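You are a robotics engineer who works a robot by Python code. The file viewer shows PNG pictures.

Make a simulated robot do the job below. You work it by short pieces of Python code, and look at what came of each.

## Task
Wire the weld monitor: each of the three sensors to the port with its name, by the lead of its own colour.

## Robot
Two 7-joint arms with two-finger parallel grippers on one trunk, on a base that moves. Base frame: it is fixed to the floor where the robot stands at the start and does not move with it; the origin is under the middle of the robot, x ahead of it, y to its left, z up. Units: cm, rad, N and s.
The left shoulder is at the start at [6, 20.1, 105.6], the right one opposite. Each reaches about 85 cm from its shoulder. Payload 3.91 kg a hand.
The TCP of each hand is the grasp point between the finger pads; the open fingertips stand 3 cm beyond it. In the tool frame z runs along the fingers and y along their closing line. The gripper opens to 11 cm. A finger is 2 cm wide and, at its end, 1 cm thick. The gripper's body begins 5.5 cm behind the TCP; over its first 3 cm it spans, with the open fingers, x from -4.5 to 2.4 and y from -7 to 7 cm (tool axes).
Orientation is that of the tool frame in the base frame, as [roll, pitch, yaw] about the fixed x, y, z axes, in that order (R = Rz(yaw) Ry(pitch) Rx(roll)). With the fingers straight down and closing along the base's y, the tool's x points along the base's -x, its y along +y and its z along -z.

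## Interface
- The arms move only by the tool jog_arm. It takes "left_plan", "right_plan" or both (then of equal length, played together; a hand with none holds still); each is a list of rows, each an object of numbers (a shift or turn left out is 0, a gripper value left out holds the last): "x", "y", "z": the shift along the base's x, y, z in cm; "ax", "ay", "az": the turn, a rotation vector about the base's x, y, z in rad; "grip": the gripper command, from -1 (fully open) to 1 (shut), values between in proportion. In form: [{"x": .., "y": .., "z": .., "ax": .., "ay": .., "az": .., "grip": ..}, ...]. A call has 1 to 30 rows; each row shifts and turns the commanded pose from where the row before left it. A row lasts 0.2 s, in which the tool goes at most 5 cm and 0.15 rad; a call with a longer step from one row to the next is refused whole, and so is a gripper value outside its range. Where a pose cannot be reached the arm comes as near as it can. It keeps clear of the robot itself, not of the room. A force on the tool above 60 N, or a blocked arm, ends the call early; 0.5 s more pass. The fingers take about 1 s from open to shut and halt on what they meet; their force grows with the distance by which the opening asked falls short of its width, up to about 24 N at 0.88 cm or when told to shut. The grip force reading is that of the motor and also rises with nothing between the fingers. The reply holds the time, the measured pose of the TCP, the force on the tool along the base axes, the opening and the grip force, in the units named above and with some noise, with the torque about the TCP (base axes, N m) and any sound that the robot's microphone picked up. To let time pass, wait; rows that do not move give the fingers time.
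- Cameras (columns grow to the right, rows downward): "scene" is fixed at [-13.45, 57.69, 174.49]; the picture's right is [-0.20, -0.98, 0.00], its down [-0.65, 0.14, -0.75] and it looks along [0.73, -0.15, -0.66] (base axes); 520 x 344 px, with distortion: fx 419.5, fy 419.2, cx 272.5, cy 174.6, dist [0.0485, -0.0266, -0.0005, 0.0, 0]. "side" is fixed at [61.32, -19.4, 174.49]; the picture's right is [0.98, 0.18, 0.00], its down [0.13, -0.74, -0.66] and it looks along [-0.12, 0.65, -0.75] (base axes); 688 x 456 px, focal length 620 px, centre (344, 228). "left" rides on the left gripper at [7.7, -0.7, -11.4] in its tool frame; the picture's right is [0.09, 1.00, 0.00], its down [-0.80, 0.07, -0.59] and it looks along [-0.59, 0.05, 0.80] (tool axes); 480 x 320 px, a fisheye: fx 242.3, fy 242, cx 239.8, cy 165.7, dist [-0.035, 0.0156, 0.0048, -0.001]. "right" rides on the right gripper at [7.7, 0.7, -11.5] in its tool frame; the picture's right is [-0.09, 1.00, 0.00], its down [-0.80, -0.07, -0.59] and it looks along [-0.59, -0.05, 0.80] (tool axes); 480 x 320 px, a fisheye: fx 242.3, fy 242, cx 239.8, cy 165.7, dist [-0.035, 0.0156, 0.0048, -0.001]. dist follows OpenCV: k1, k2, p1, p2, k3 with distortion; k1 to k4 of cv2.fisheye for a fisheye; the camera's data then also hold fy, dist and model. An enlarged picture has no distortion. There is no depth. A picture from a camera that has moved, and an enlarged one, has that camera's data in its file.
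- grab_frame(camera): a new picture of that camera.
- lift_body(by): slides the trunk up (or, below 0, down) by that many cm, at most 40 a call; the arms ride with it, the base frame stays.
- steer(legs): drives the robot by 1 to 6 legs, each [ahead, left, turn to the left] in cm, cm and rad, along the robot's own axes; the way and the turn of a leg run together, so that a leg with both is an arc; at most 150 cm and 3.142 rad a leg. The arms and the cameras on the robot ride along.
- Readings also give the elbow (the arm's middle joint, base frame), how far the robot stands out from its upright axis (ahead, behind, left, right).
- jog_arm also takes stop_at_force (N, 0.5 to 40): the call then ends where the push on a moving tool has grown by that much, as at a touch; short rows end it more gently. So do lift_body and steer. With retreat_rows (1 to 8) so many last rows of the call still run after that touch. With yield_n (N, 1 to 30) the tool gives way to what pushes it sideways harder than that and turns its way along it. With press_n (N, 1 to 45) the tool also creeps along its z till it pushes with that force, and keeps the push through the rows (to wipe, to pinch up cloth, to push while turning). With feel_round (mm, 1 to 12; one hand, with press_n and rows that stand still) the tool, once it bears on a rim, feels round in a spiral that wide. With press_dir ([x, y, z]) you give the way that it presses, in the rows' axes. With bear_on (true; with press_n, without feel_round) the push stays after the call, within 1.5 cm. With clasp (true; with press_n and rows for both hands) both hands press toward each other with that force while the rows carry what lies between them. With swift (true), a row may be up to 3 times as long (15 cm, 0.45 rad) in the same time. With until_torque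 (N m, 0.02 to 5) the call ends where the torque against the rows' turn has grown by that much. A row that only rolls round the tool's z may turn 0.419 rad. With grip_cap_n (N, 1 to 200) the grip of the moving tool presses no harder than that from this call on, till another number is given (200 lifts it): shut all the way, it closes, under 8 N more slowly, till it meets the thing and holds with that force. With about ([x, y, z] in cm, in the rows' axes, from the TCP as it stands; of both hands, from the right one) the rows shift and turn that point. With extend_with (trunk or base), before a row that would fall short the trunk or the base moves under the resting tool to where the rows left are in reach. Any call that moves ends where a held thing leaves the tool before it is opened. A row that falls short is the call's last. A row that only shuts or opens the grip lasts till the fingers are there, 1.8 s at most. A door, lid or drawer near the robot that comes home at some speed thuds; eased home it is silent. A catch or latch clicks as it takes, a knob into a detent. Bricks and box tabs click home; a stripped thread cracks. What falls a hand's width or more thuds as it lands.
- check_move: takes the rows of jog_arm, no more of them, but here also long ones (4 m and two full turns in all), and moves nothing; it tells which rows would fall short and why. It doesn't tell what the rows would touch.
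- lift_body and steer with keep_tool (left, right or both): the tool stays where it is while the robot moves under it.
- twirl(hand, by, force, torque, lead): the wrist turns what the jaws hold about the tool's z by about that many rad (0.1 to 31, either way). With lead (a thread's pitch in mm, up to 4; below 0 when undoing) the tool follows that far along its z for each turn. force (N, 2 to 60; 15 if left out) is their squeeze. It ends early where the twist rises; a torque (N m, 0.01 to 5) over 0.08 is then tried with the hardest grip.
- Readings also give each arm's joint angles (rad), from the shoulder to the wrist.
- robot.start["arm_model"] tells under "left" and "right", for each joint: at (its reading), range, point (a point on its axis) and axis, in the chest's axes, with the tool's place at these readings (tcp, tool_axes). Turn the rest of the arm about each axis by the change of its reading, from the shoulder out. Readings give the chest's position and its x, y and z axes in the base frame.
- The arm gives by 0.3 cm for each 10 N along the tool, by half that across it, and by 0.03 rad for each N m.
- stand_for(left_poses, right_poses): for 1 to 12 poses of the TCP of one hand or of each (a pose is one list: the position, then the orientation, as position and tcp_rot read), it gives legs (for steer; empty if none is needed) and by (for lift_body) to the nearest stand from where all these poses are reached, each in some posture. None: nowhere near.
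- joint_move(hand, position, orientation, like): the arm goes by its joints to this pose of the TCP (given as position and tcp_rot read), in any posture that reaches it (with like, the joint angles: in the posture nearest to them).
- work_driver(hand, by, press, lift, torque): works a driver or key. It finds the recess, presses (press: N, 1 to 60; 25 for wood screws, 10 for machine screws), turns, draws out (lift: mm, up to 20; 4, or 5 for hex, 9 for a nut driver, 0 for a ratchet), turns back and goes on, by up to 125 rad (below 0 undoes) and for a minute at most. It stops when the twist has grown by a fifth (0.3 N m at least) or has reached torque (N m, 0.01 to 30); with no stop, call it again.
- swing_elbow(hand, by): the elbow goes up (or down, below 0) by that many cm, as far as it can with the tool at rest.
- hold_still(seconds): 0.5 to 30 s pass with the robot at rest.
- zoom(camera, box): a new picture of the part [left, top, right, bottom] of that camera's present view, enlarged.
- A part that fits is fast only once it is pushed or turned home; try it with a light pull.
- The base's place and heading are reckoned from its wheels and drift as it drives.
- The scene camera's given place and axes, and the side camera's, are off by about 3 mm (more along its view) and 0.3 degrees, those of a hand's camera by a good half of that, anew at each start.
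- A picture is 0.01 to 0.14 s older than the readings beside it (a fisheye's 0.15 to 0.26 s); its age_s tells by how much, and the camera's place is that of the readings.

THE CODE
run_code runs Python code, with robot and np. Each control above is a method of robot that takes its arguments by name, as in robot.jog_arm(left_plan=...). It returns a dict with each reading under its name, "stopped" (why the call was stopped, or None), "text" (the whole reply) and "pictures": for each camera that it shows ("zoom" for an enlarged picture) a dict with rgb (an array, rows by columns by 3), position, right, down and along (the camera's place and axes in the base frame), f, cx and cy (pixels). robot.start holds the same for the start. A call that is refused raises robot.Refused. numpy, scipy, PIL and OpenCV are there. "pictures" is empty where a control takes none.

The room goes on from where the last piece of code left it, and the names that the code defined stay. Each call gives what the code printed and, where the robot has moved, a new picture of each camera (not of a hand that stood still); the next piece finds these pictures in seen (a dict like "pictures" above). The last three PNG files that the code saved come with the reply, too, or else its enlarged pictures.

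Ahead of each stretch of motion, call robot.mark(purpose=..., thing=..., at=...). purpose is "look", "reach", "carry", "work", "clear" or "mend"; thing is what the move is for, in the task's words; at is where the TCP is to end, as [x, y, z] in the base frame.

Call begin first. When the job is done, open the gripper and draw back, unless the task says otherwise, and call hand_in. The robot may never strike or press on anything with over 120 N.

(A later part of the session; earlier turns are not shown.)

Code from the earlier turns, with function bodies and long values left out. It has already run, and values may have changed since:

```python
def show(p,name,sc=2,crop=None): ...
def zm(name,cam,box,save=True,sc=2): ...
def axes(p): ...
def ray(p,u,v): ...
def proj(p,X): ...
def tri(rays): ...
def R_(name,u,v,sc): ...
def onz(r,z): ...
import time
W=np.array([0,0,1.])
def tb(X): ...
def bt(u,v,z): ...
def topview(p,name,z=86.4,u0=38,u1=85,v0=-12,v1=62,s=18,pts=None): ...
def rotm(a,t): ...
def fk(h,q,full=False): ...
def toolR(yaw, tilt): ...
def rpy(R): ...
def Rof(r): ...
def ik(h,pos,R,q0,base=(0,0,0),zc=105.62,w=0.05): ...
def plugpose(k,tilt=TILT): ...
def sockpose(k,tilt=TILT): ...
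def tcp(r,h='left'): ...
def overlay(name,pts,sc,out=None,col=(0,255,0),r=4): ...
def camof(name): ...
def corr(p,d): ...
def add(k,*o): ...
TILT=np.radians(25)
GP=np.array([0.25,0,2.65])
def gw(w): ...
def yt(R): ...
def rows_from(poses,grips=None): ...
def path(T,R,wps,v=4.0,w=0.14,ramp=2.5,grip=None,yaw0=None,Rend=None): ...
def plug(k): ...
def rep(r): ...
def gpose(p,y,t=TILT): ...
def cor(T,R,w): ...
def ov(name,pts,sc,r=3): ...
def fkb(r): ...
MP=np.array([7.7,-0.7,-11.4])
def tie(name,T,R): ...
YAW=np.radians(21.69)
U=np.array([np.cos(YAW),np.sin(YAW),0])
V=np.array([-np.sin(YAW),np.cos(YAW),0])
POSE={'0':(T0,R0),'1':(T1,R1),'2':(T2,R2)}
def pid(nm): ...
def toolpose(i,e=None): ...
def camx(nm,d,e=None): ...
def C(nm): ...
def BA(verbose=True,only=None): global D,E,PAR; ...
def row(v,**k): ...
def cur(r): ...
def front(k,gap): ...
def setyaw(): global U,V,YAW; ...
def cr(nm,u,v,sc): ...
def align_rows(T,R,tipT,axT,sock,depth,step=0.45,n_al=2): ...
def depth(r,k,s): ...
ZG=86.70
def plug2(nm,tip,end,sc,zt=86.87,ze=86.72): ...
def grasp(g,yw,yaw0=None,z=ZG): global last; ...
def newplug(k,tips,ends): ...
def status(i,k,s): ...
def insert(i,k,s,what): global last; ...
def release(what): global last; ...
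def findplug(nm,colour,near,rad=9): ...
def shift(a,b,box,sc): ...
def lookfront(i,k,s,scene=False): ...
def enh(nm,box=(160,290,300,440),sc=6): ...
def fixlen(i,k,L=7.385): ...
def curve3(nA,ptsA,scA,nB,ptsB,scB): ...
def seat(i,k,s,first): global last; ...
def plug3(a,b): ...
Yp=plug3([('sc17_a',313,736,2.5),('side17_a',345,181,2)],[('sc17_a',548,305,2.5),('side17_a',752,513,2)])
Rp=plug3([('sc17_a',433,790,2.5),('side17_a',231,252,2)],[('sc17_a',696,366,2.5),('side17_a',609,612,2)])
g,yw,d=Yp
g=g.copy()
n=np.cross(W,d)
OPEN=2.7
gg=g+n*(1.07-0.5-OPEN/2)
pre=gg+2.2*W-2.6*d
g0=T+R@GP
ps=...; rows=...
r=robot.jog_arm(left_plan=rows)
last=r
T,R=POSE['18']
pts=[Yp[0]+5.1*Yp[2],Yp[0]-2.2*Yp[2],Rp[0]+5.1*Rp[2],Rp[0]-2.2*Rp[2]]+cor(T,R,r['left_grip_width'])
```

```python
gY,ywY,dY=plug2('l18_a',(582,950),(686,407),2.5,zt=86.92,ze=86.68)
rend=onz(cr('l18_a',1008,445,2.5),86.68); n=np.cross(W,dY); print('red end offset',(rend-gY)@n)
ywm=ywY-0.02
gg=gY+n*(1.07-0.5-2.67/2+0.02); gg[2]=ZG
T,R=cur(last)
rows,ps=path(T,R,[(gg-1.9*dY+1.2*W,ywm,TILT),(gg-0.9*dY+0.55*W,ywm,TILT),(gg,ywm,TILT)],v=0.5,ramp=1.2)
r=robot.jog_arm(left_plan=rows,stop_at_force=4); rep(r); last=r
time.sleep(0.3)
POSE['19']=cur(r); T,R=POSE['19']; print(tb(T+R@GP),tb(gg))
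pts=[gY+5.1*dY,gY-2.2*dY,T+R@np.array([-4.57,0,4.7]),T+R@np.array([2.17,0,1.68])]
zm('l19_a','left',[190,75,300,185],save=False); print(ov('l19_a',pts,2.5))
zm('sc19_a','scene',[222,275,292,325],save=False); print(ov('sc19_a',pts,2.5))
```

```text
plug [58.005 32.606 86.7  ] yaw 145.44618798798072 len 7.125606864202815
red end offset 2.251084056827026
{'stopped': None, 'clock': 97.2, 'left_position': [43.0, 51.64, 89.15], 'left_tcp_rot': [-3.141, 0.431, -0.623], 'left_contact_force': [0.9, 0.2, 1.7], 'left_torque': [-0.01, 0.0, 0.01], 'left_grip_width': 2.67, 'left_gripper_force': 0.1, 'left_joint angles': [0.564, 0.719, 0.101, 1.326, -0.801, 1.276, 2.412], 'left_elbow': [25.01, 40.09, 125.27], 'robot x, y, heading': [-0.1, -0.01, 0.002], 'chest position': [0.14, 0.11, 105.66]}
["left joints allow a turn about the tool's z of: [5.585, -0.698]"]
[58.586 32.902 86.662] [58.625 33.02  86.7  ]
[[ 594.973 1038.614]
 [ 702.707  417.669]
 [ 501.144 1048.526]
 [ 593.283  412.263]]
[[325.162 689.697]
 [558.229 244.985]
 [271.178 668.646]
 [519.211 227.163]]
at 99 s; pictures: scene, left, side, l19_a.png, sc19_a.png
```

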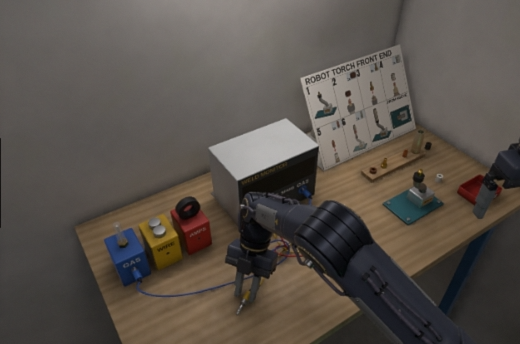

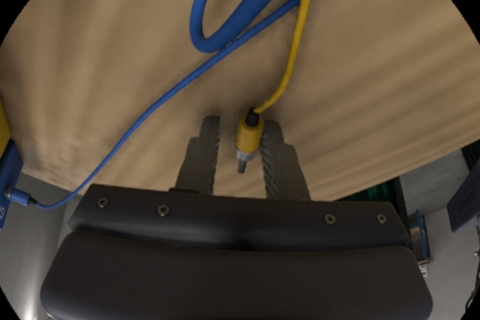

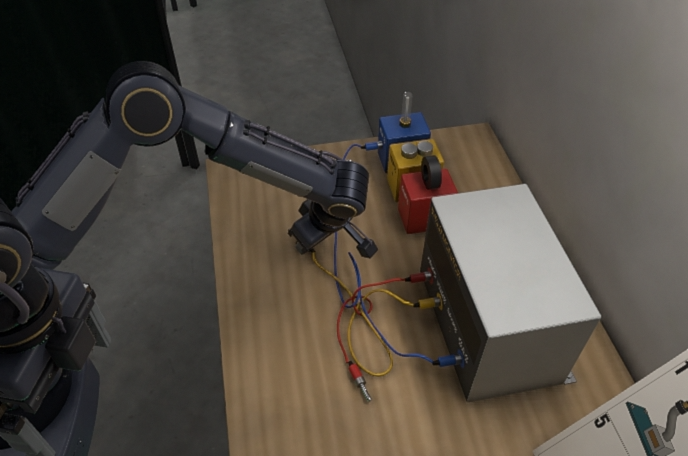

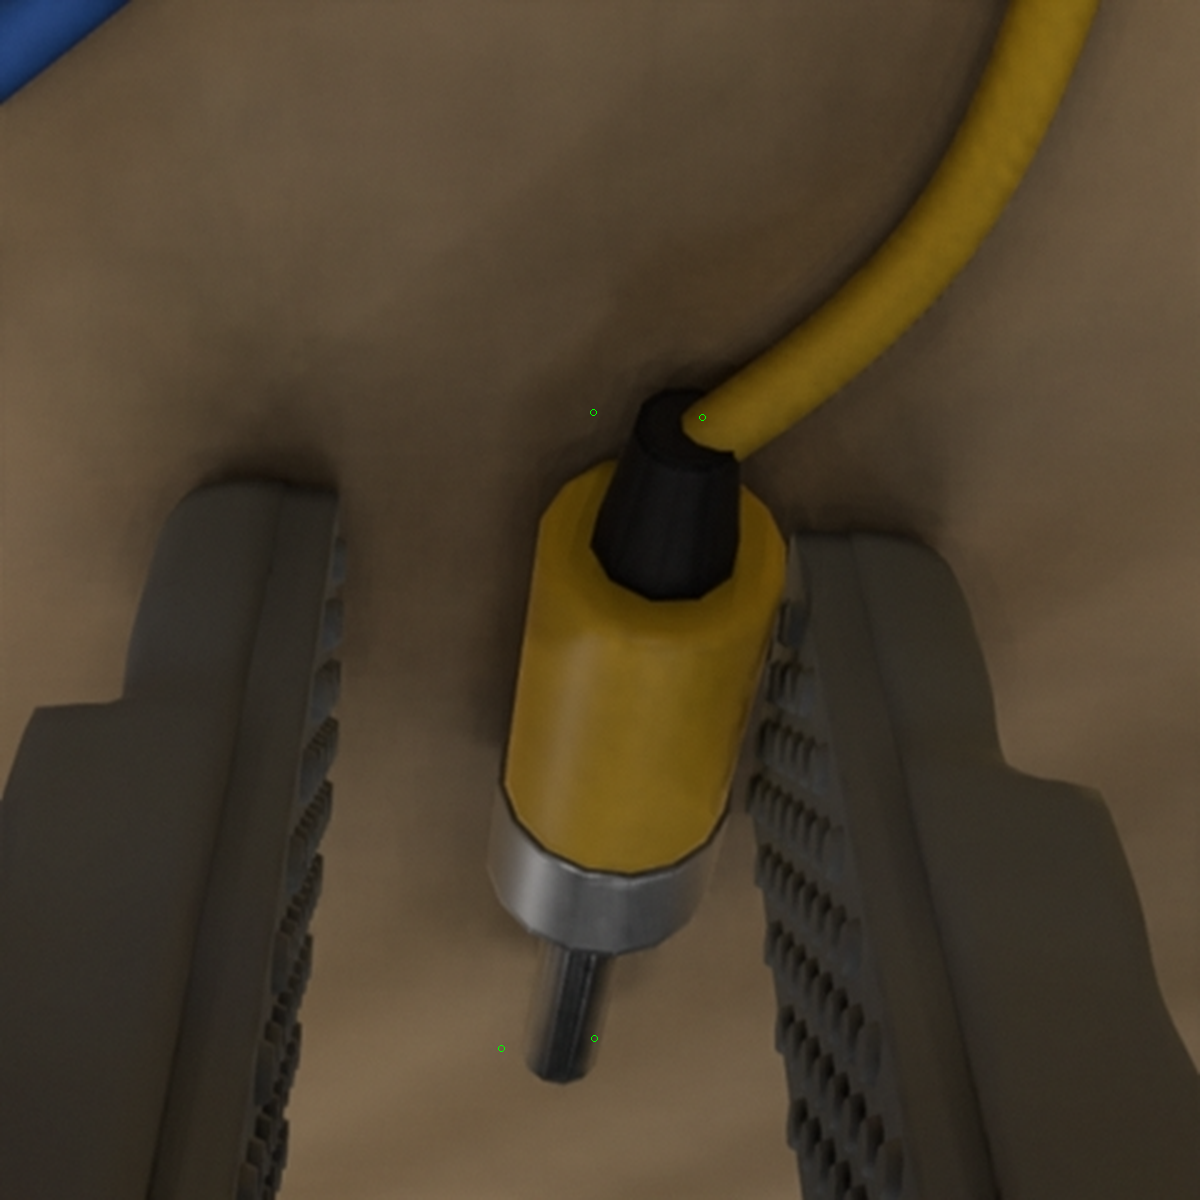

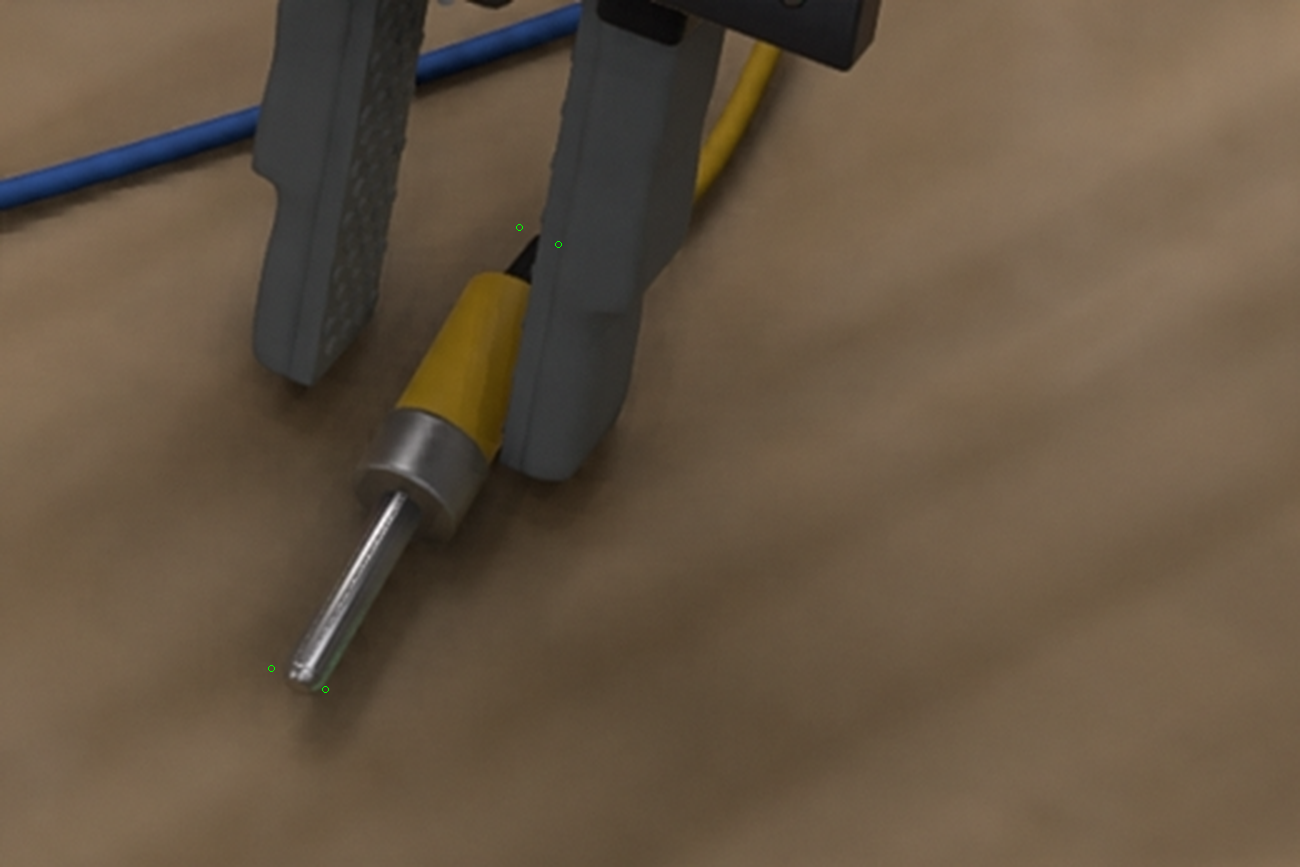

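```python
zm('side19_b','side',[300,240,450,415],sc=2); zm('side19_c','side',[315,270,405,335],sc=2)
zm('sc19_b','scene',[255,205,350,280],sc=2.5)
```

```text
at 100 s; pictures: side19_b.png, side19_c.png, sc19_b.png
```

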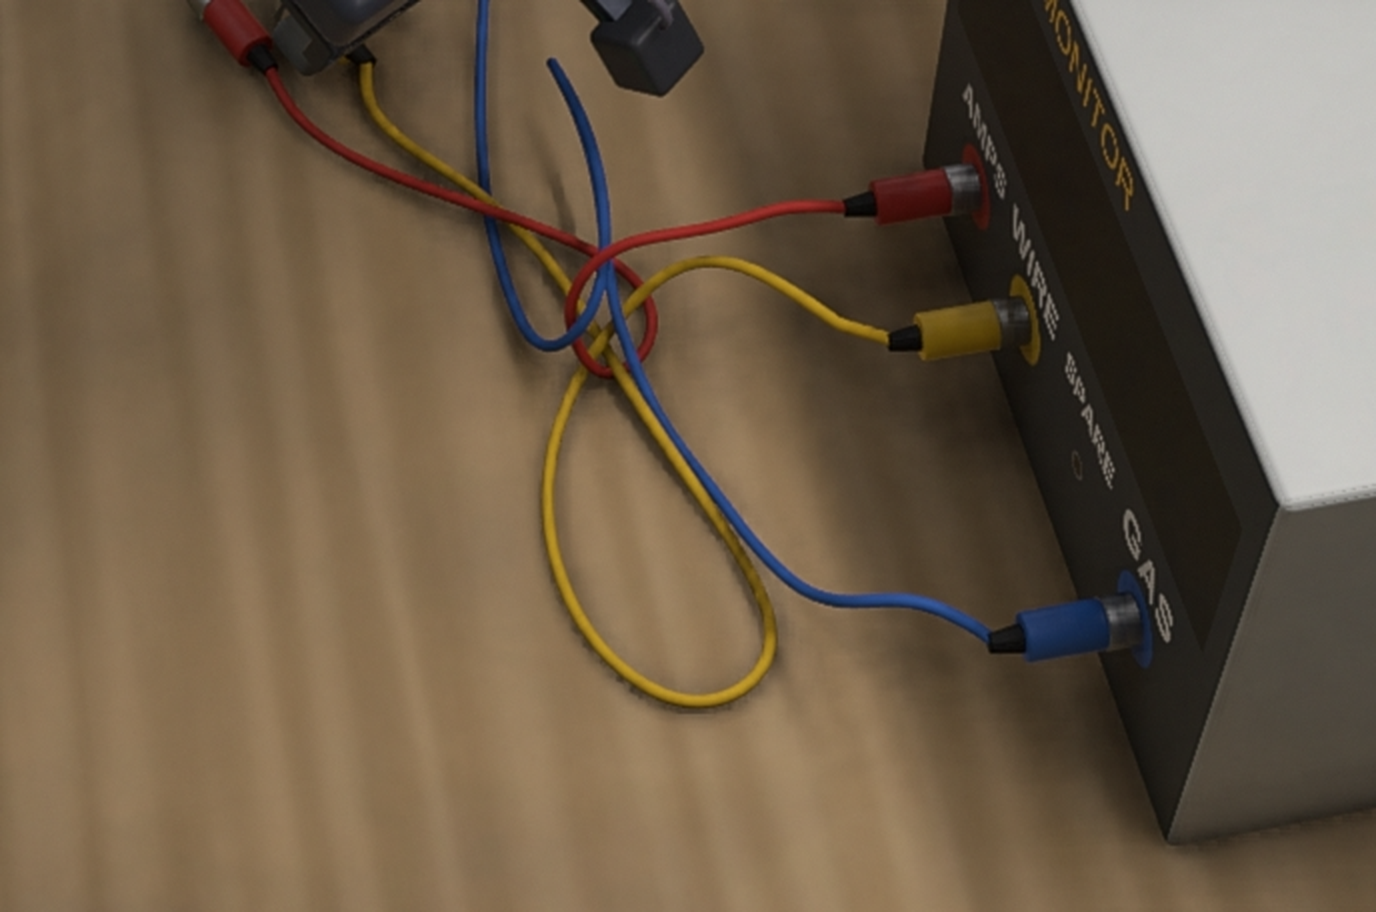

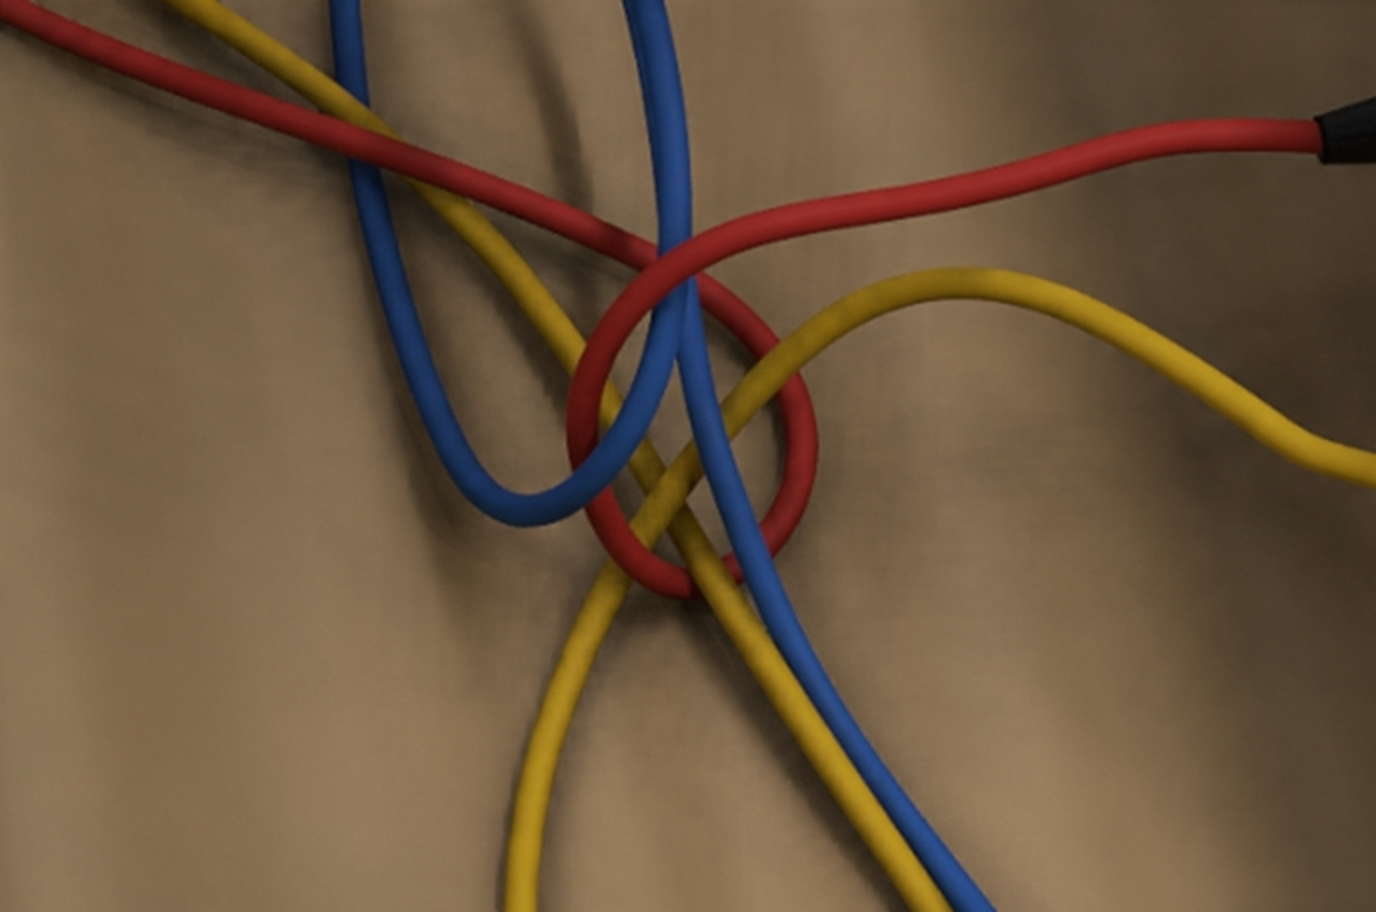

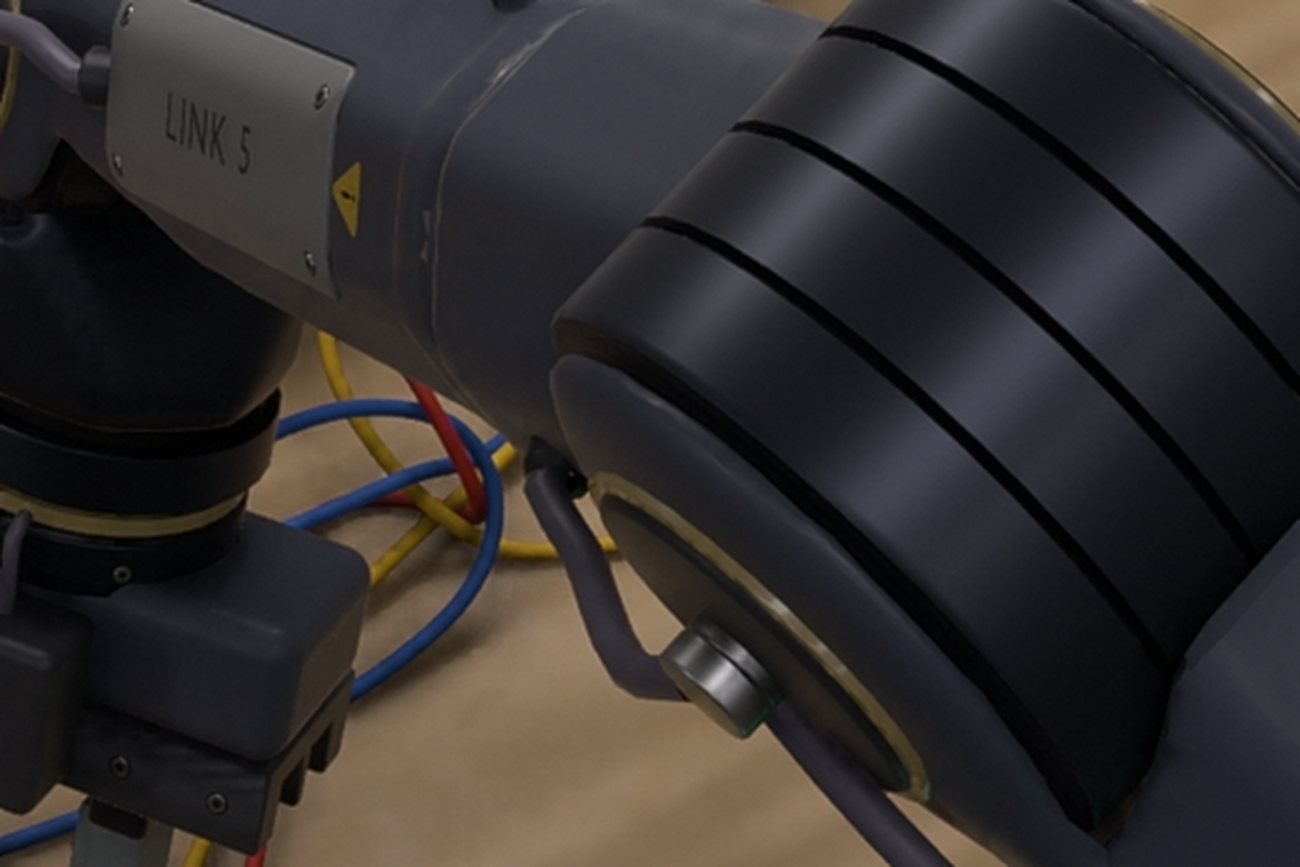

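```python
zm('l19_b','left',[170,60,330,220],save=False); print(ov('l19_b',pts,2))
zm('sc19_c','scene',[222,275,292,325],sc=2)
zm('side19_d','side',[250,210,420,410],sc=1.5)
```

```text
[[441.583 667.561]
 [498.113 341.738]
 [392.349 672.761]
 [440.696 338.902]]
at 100 s; pictures: l19_b.png, sc19_c.png, side19_d.png
```

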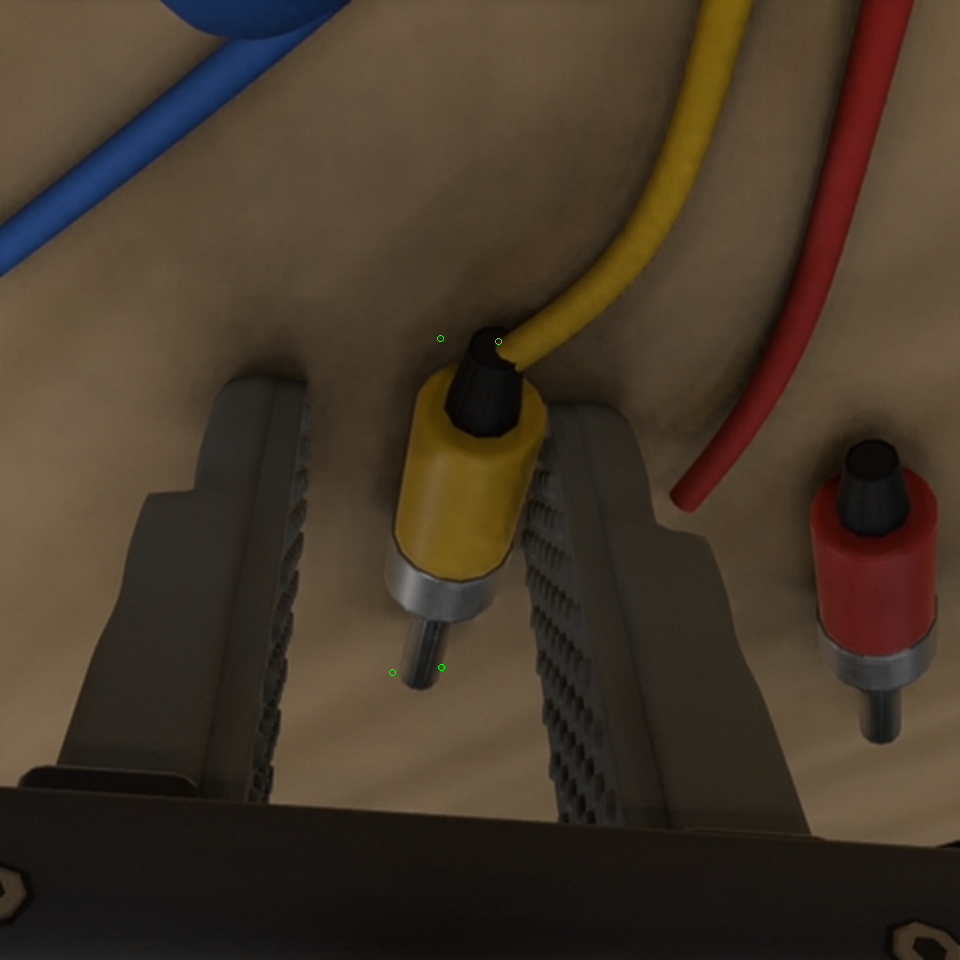

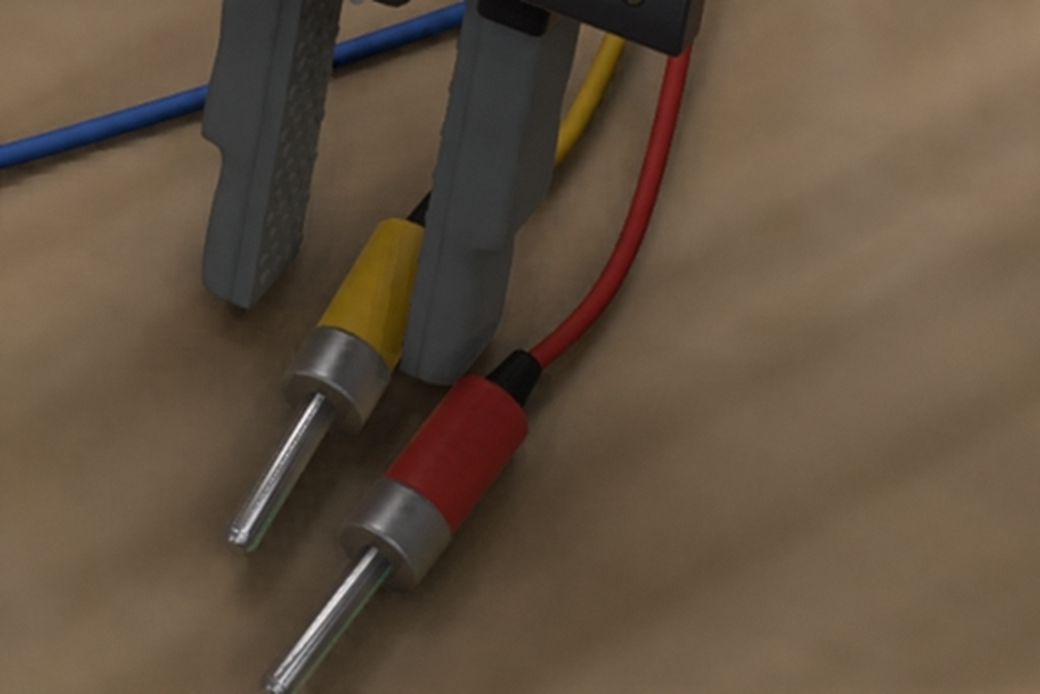

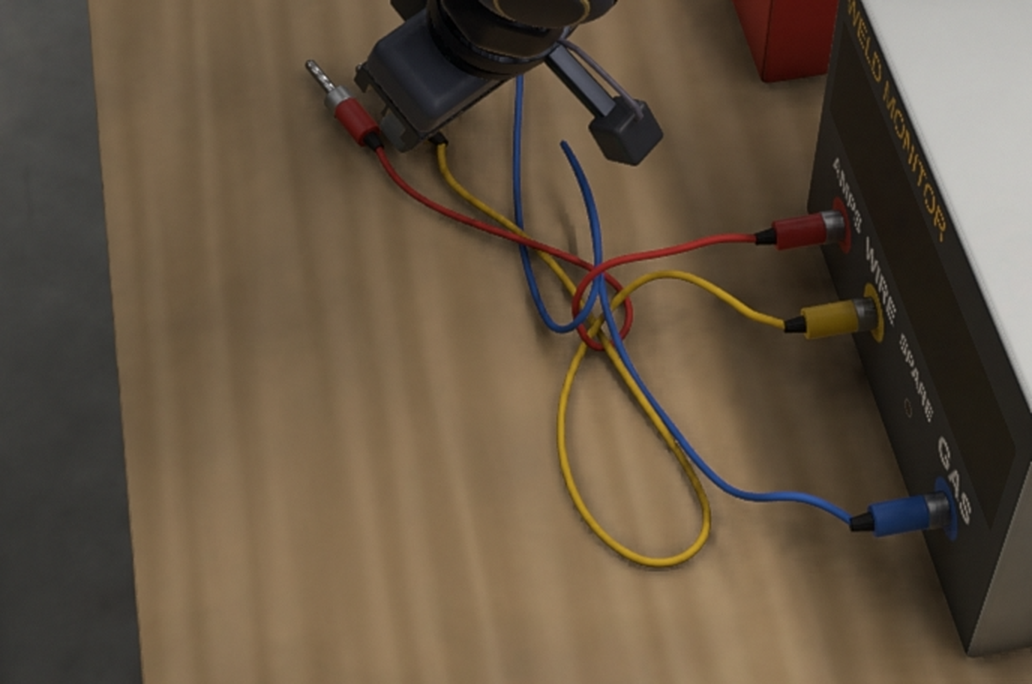

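```python
r=robot.jog_arm(left_plan=[row(0.03*W+0.25*n,grip=0.7),dict(grip=1.0)]); last=r
print('grip',r['left_grip_width'],r['left_gripper_force'],r['left_contact_force'])
if 1.3<r['left_grip_width']<1.6:
    T,R=cur(last); g0=tb(T+R@GP); goal=front('sWIRE',1.3)
    rows,ps=path(T,R,[(bt(g0[0]+.7,g0[1]+.5,89.2),ywm-0.15,TILT),(bt(64,38.5,91),YAW+1.05,TILT),(goal-1.6*U-0.7*V,YAW+.12,TILT-0.01),(goal,YAW-0.005,TILT-0.015)],v=1.0,w=0.12,ramp=1.5)
    c=robot.check_move(left_plan=rows[:30])['text']; print(len(rows),c)
    if c.startswith('every') and len(rows)<=30:
        robot.mark(purpose='carry',thing='yellow lead to the WIRE sensor',at=[float(x) for x in gpose(front('sWIRE',-2.9),YAW)[0]])
        r=robot.jog_arm(left_plan=rows,stop_at_force=5); rep(r); last=r
        time.sleep(0.4)
        T,R=cur(last); print(tb(T+R@GP),tb(goal),tb(r['left_contact_force']))
        lookfront('20','Y1','sWIRE')
```

```text
grip 1.35 24.3 [0.4, -0.8, 0.5]
22 every row is in reach
{'stopped': None, 'clock': 108.6, 'left_position': [48.66, 66.8, 93.41], 'left_tcp_rot': [3.141, 0.418, -2.77], 'left_contact_force': [-0.4, 0.3, -0.1], 'left_torque': [0.0, -0.01, -0.01], 'left_grip_width': 1.39, 'left_gripper_force': 24.1, 'left_joint angles': [1.197, 0.771, 0.738, 1.058, -0.724, 0.88, -0.173], 'left_elbow': [14.37, 48.72, 121.07], 'robot x, y, heading': [-0.1, -0.01, 0.002], 'chest position': [0.02, 0.23, 105.59]}
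["left joints allow a turn about the tool's z of: [2.967, -3.84]"]
[70.709 44.164 90.852] [70.628 44.054 90.9  ] [-0.261  0.426 -0.1  ]
[[533.044 979.48 ]
 [552.372 915.146]
 [657.439 189.609]]
[[954.515 443.949]
 [883.114 448.52 ]
 [398.628 512.613]]
at 109 s; pictures: scene, left, side, l20_a.png, side20_a.png, top20.png
```

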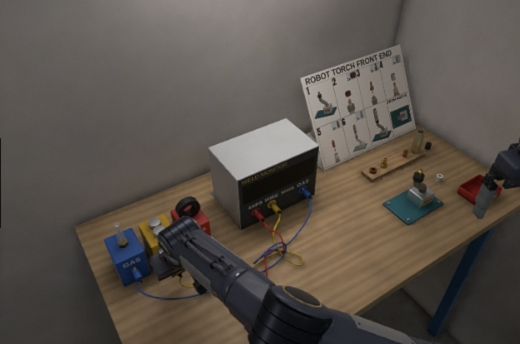

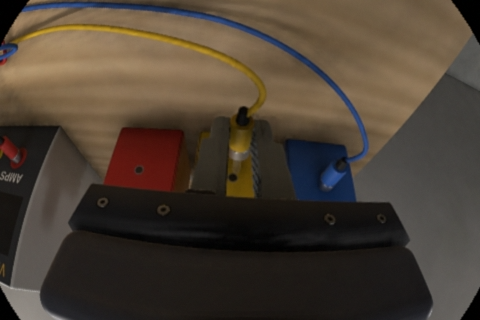

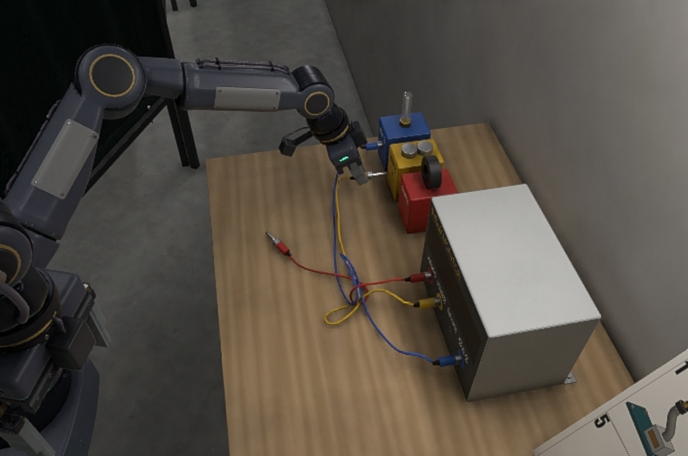

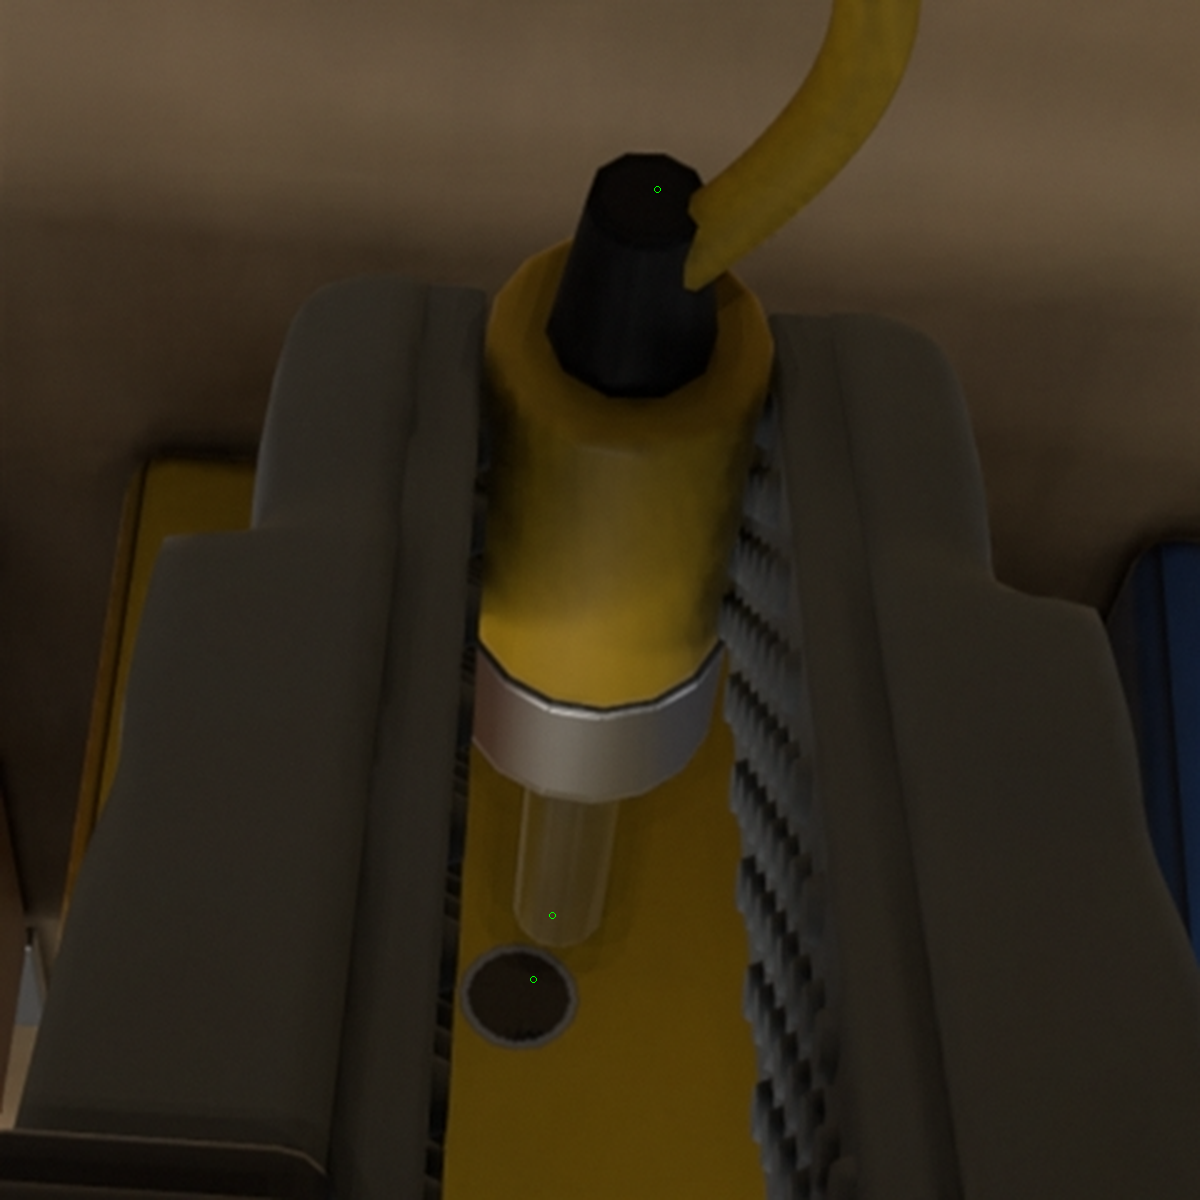

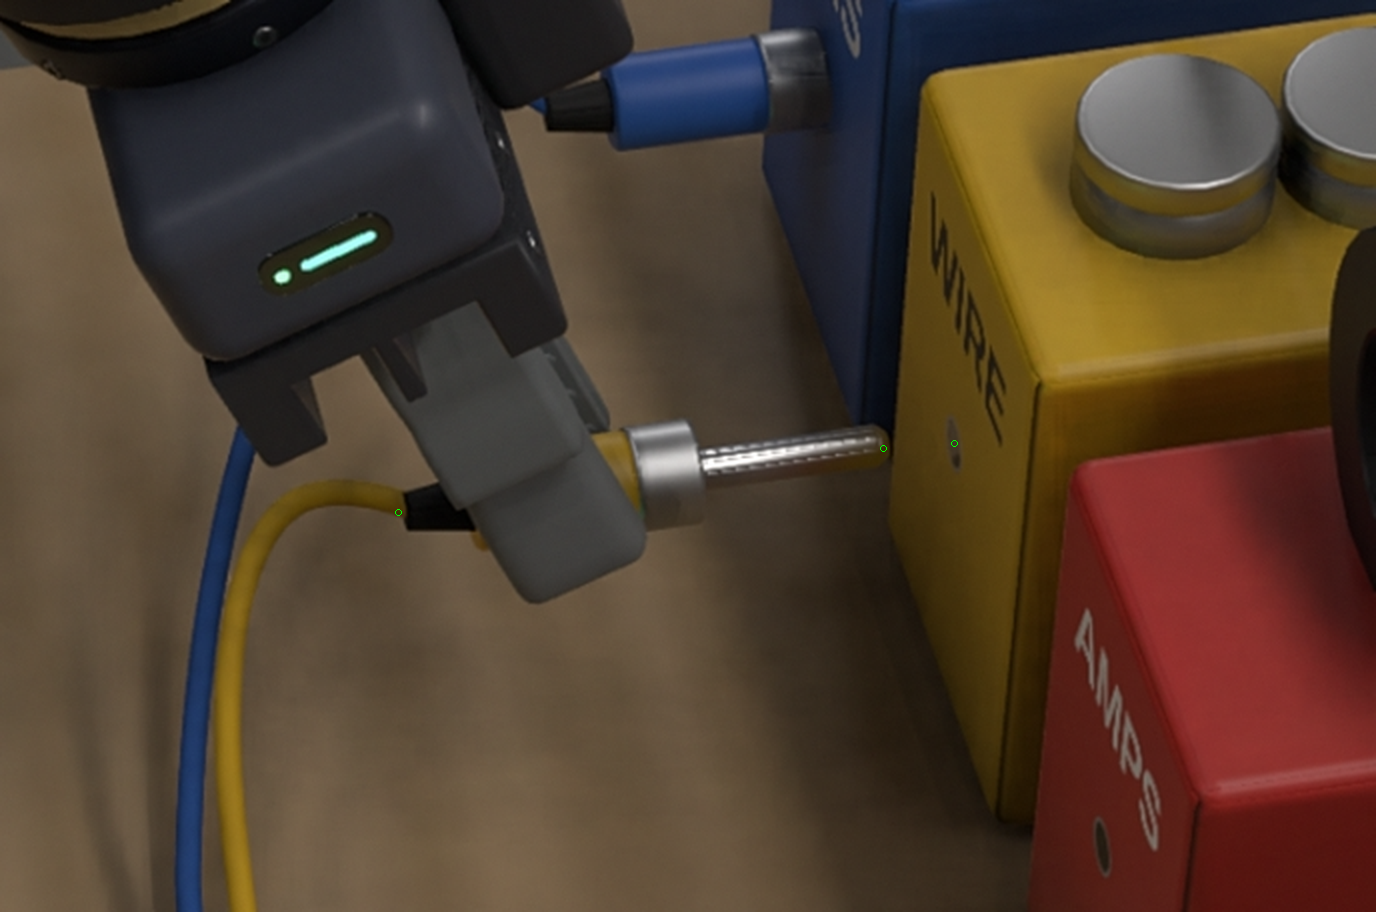

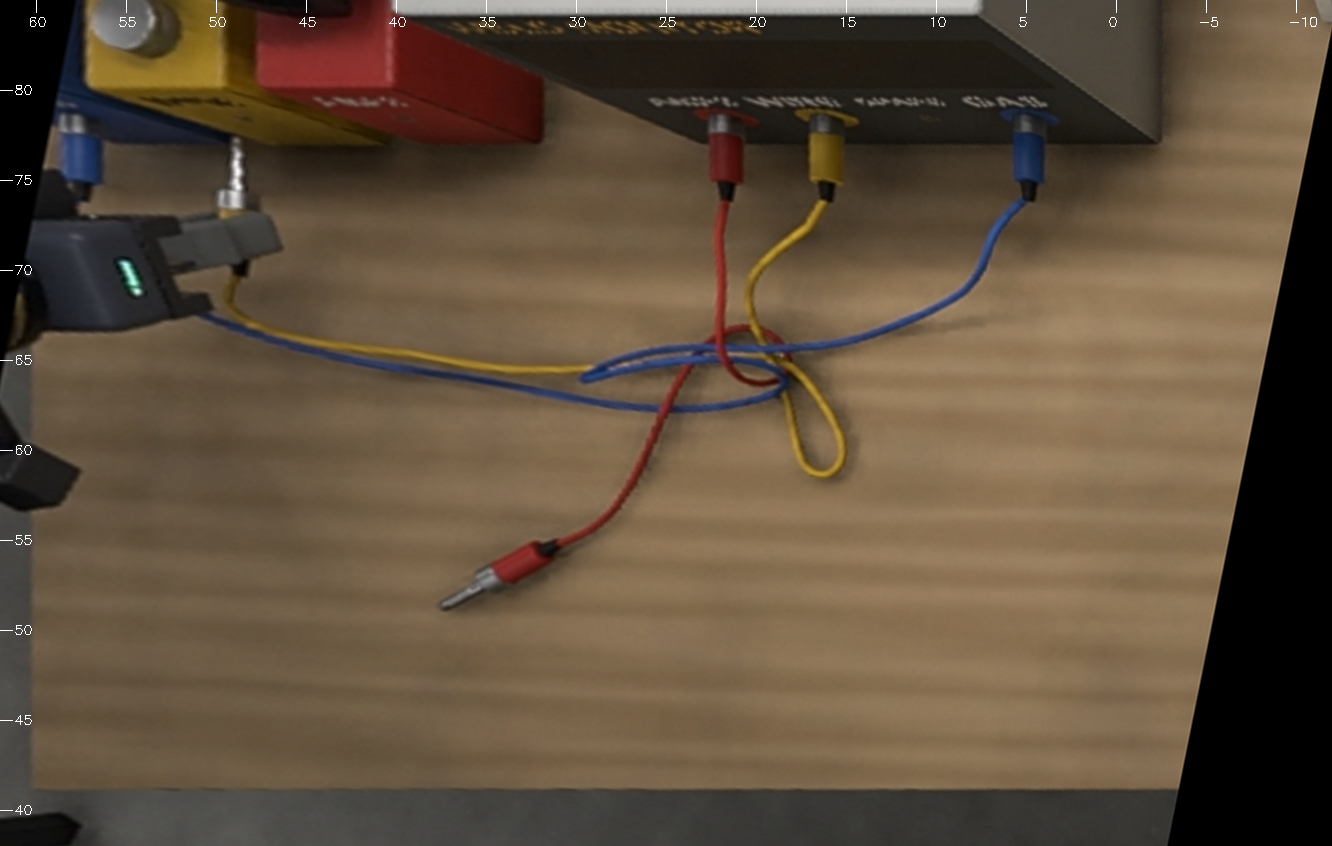

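```python
last=robot.hold_still(seconds=0.5); T,R=cur(last); print(tb(T+R@GP),last['clock'])
lookfront('21','Y1','sWIRE')
```

```text
[70.699 44.159 90.863] 109.1
[[533.602 979.554]
 [552.372 915.146]
 [657.439 189.609]]
[[954.515 443.949]
 [882.567 448.526]
 [398.048 512.264]]
at 109 s; pictures: scene, side, l21_a.png, side21_a.png, top21.png
```

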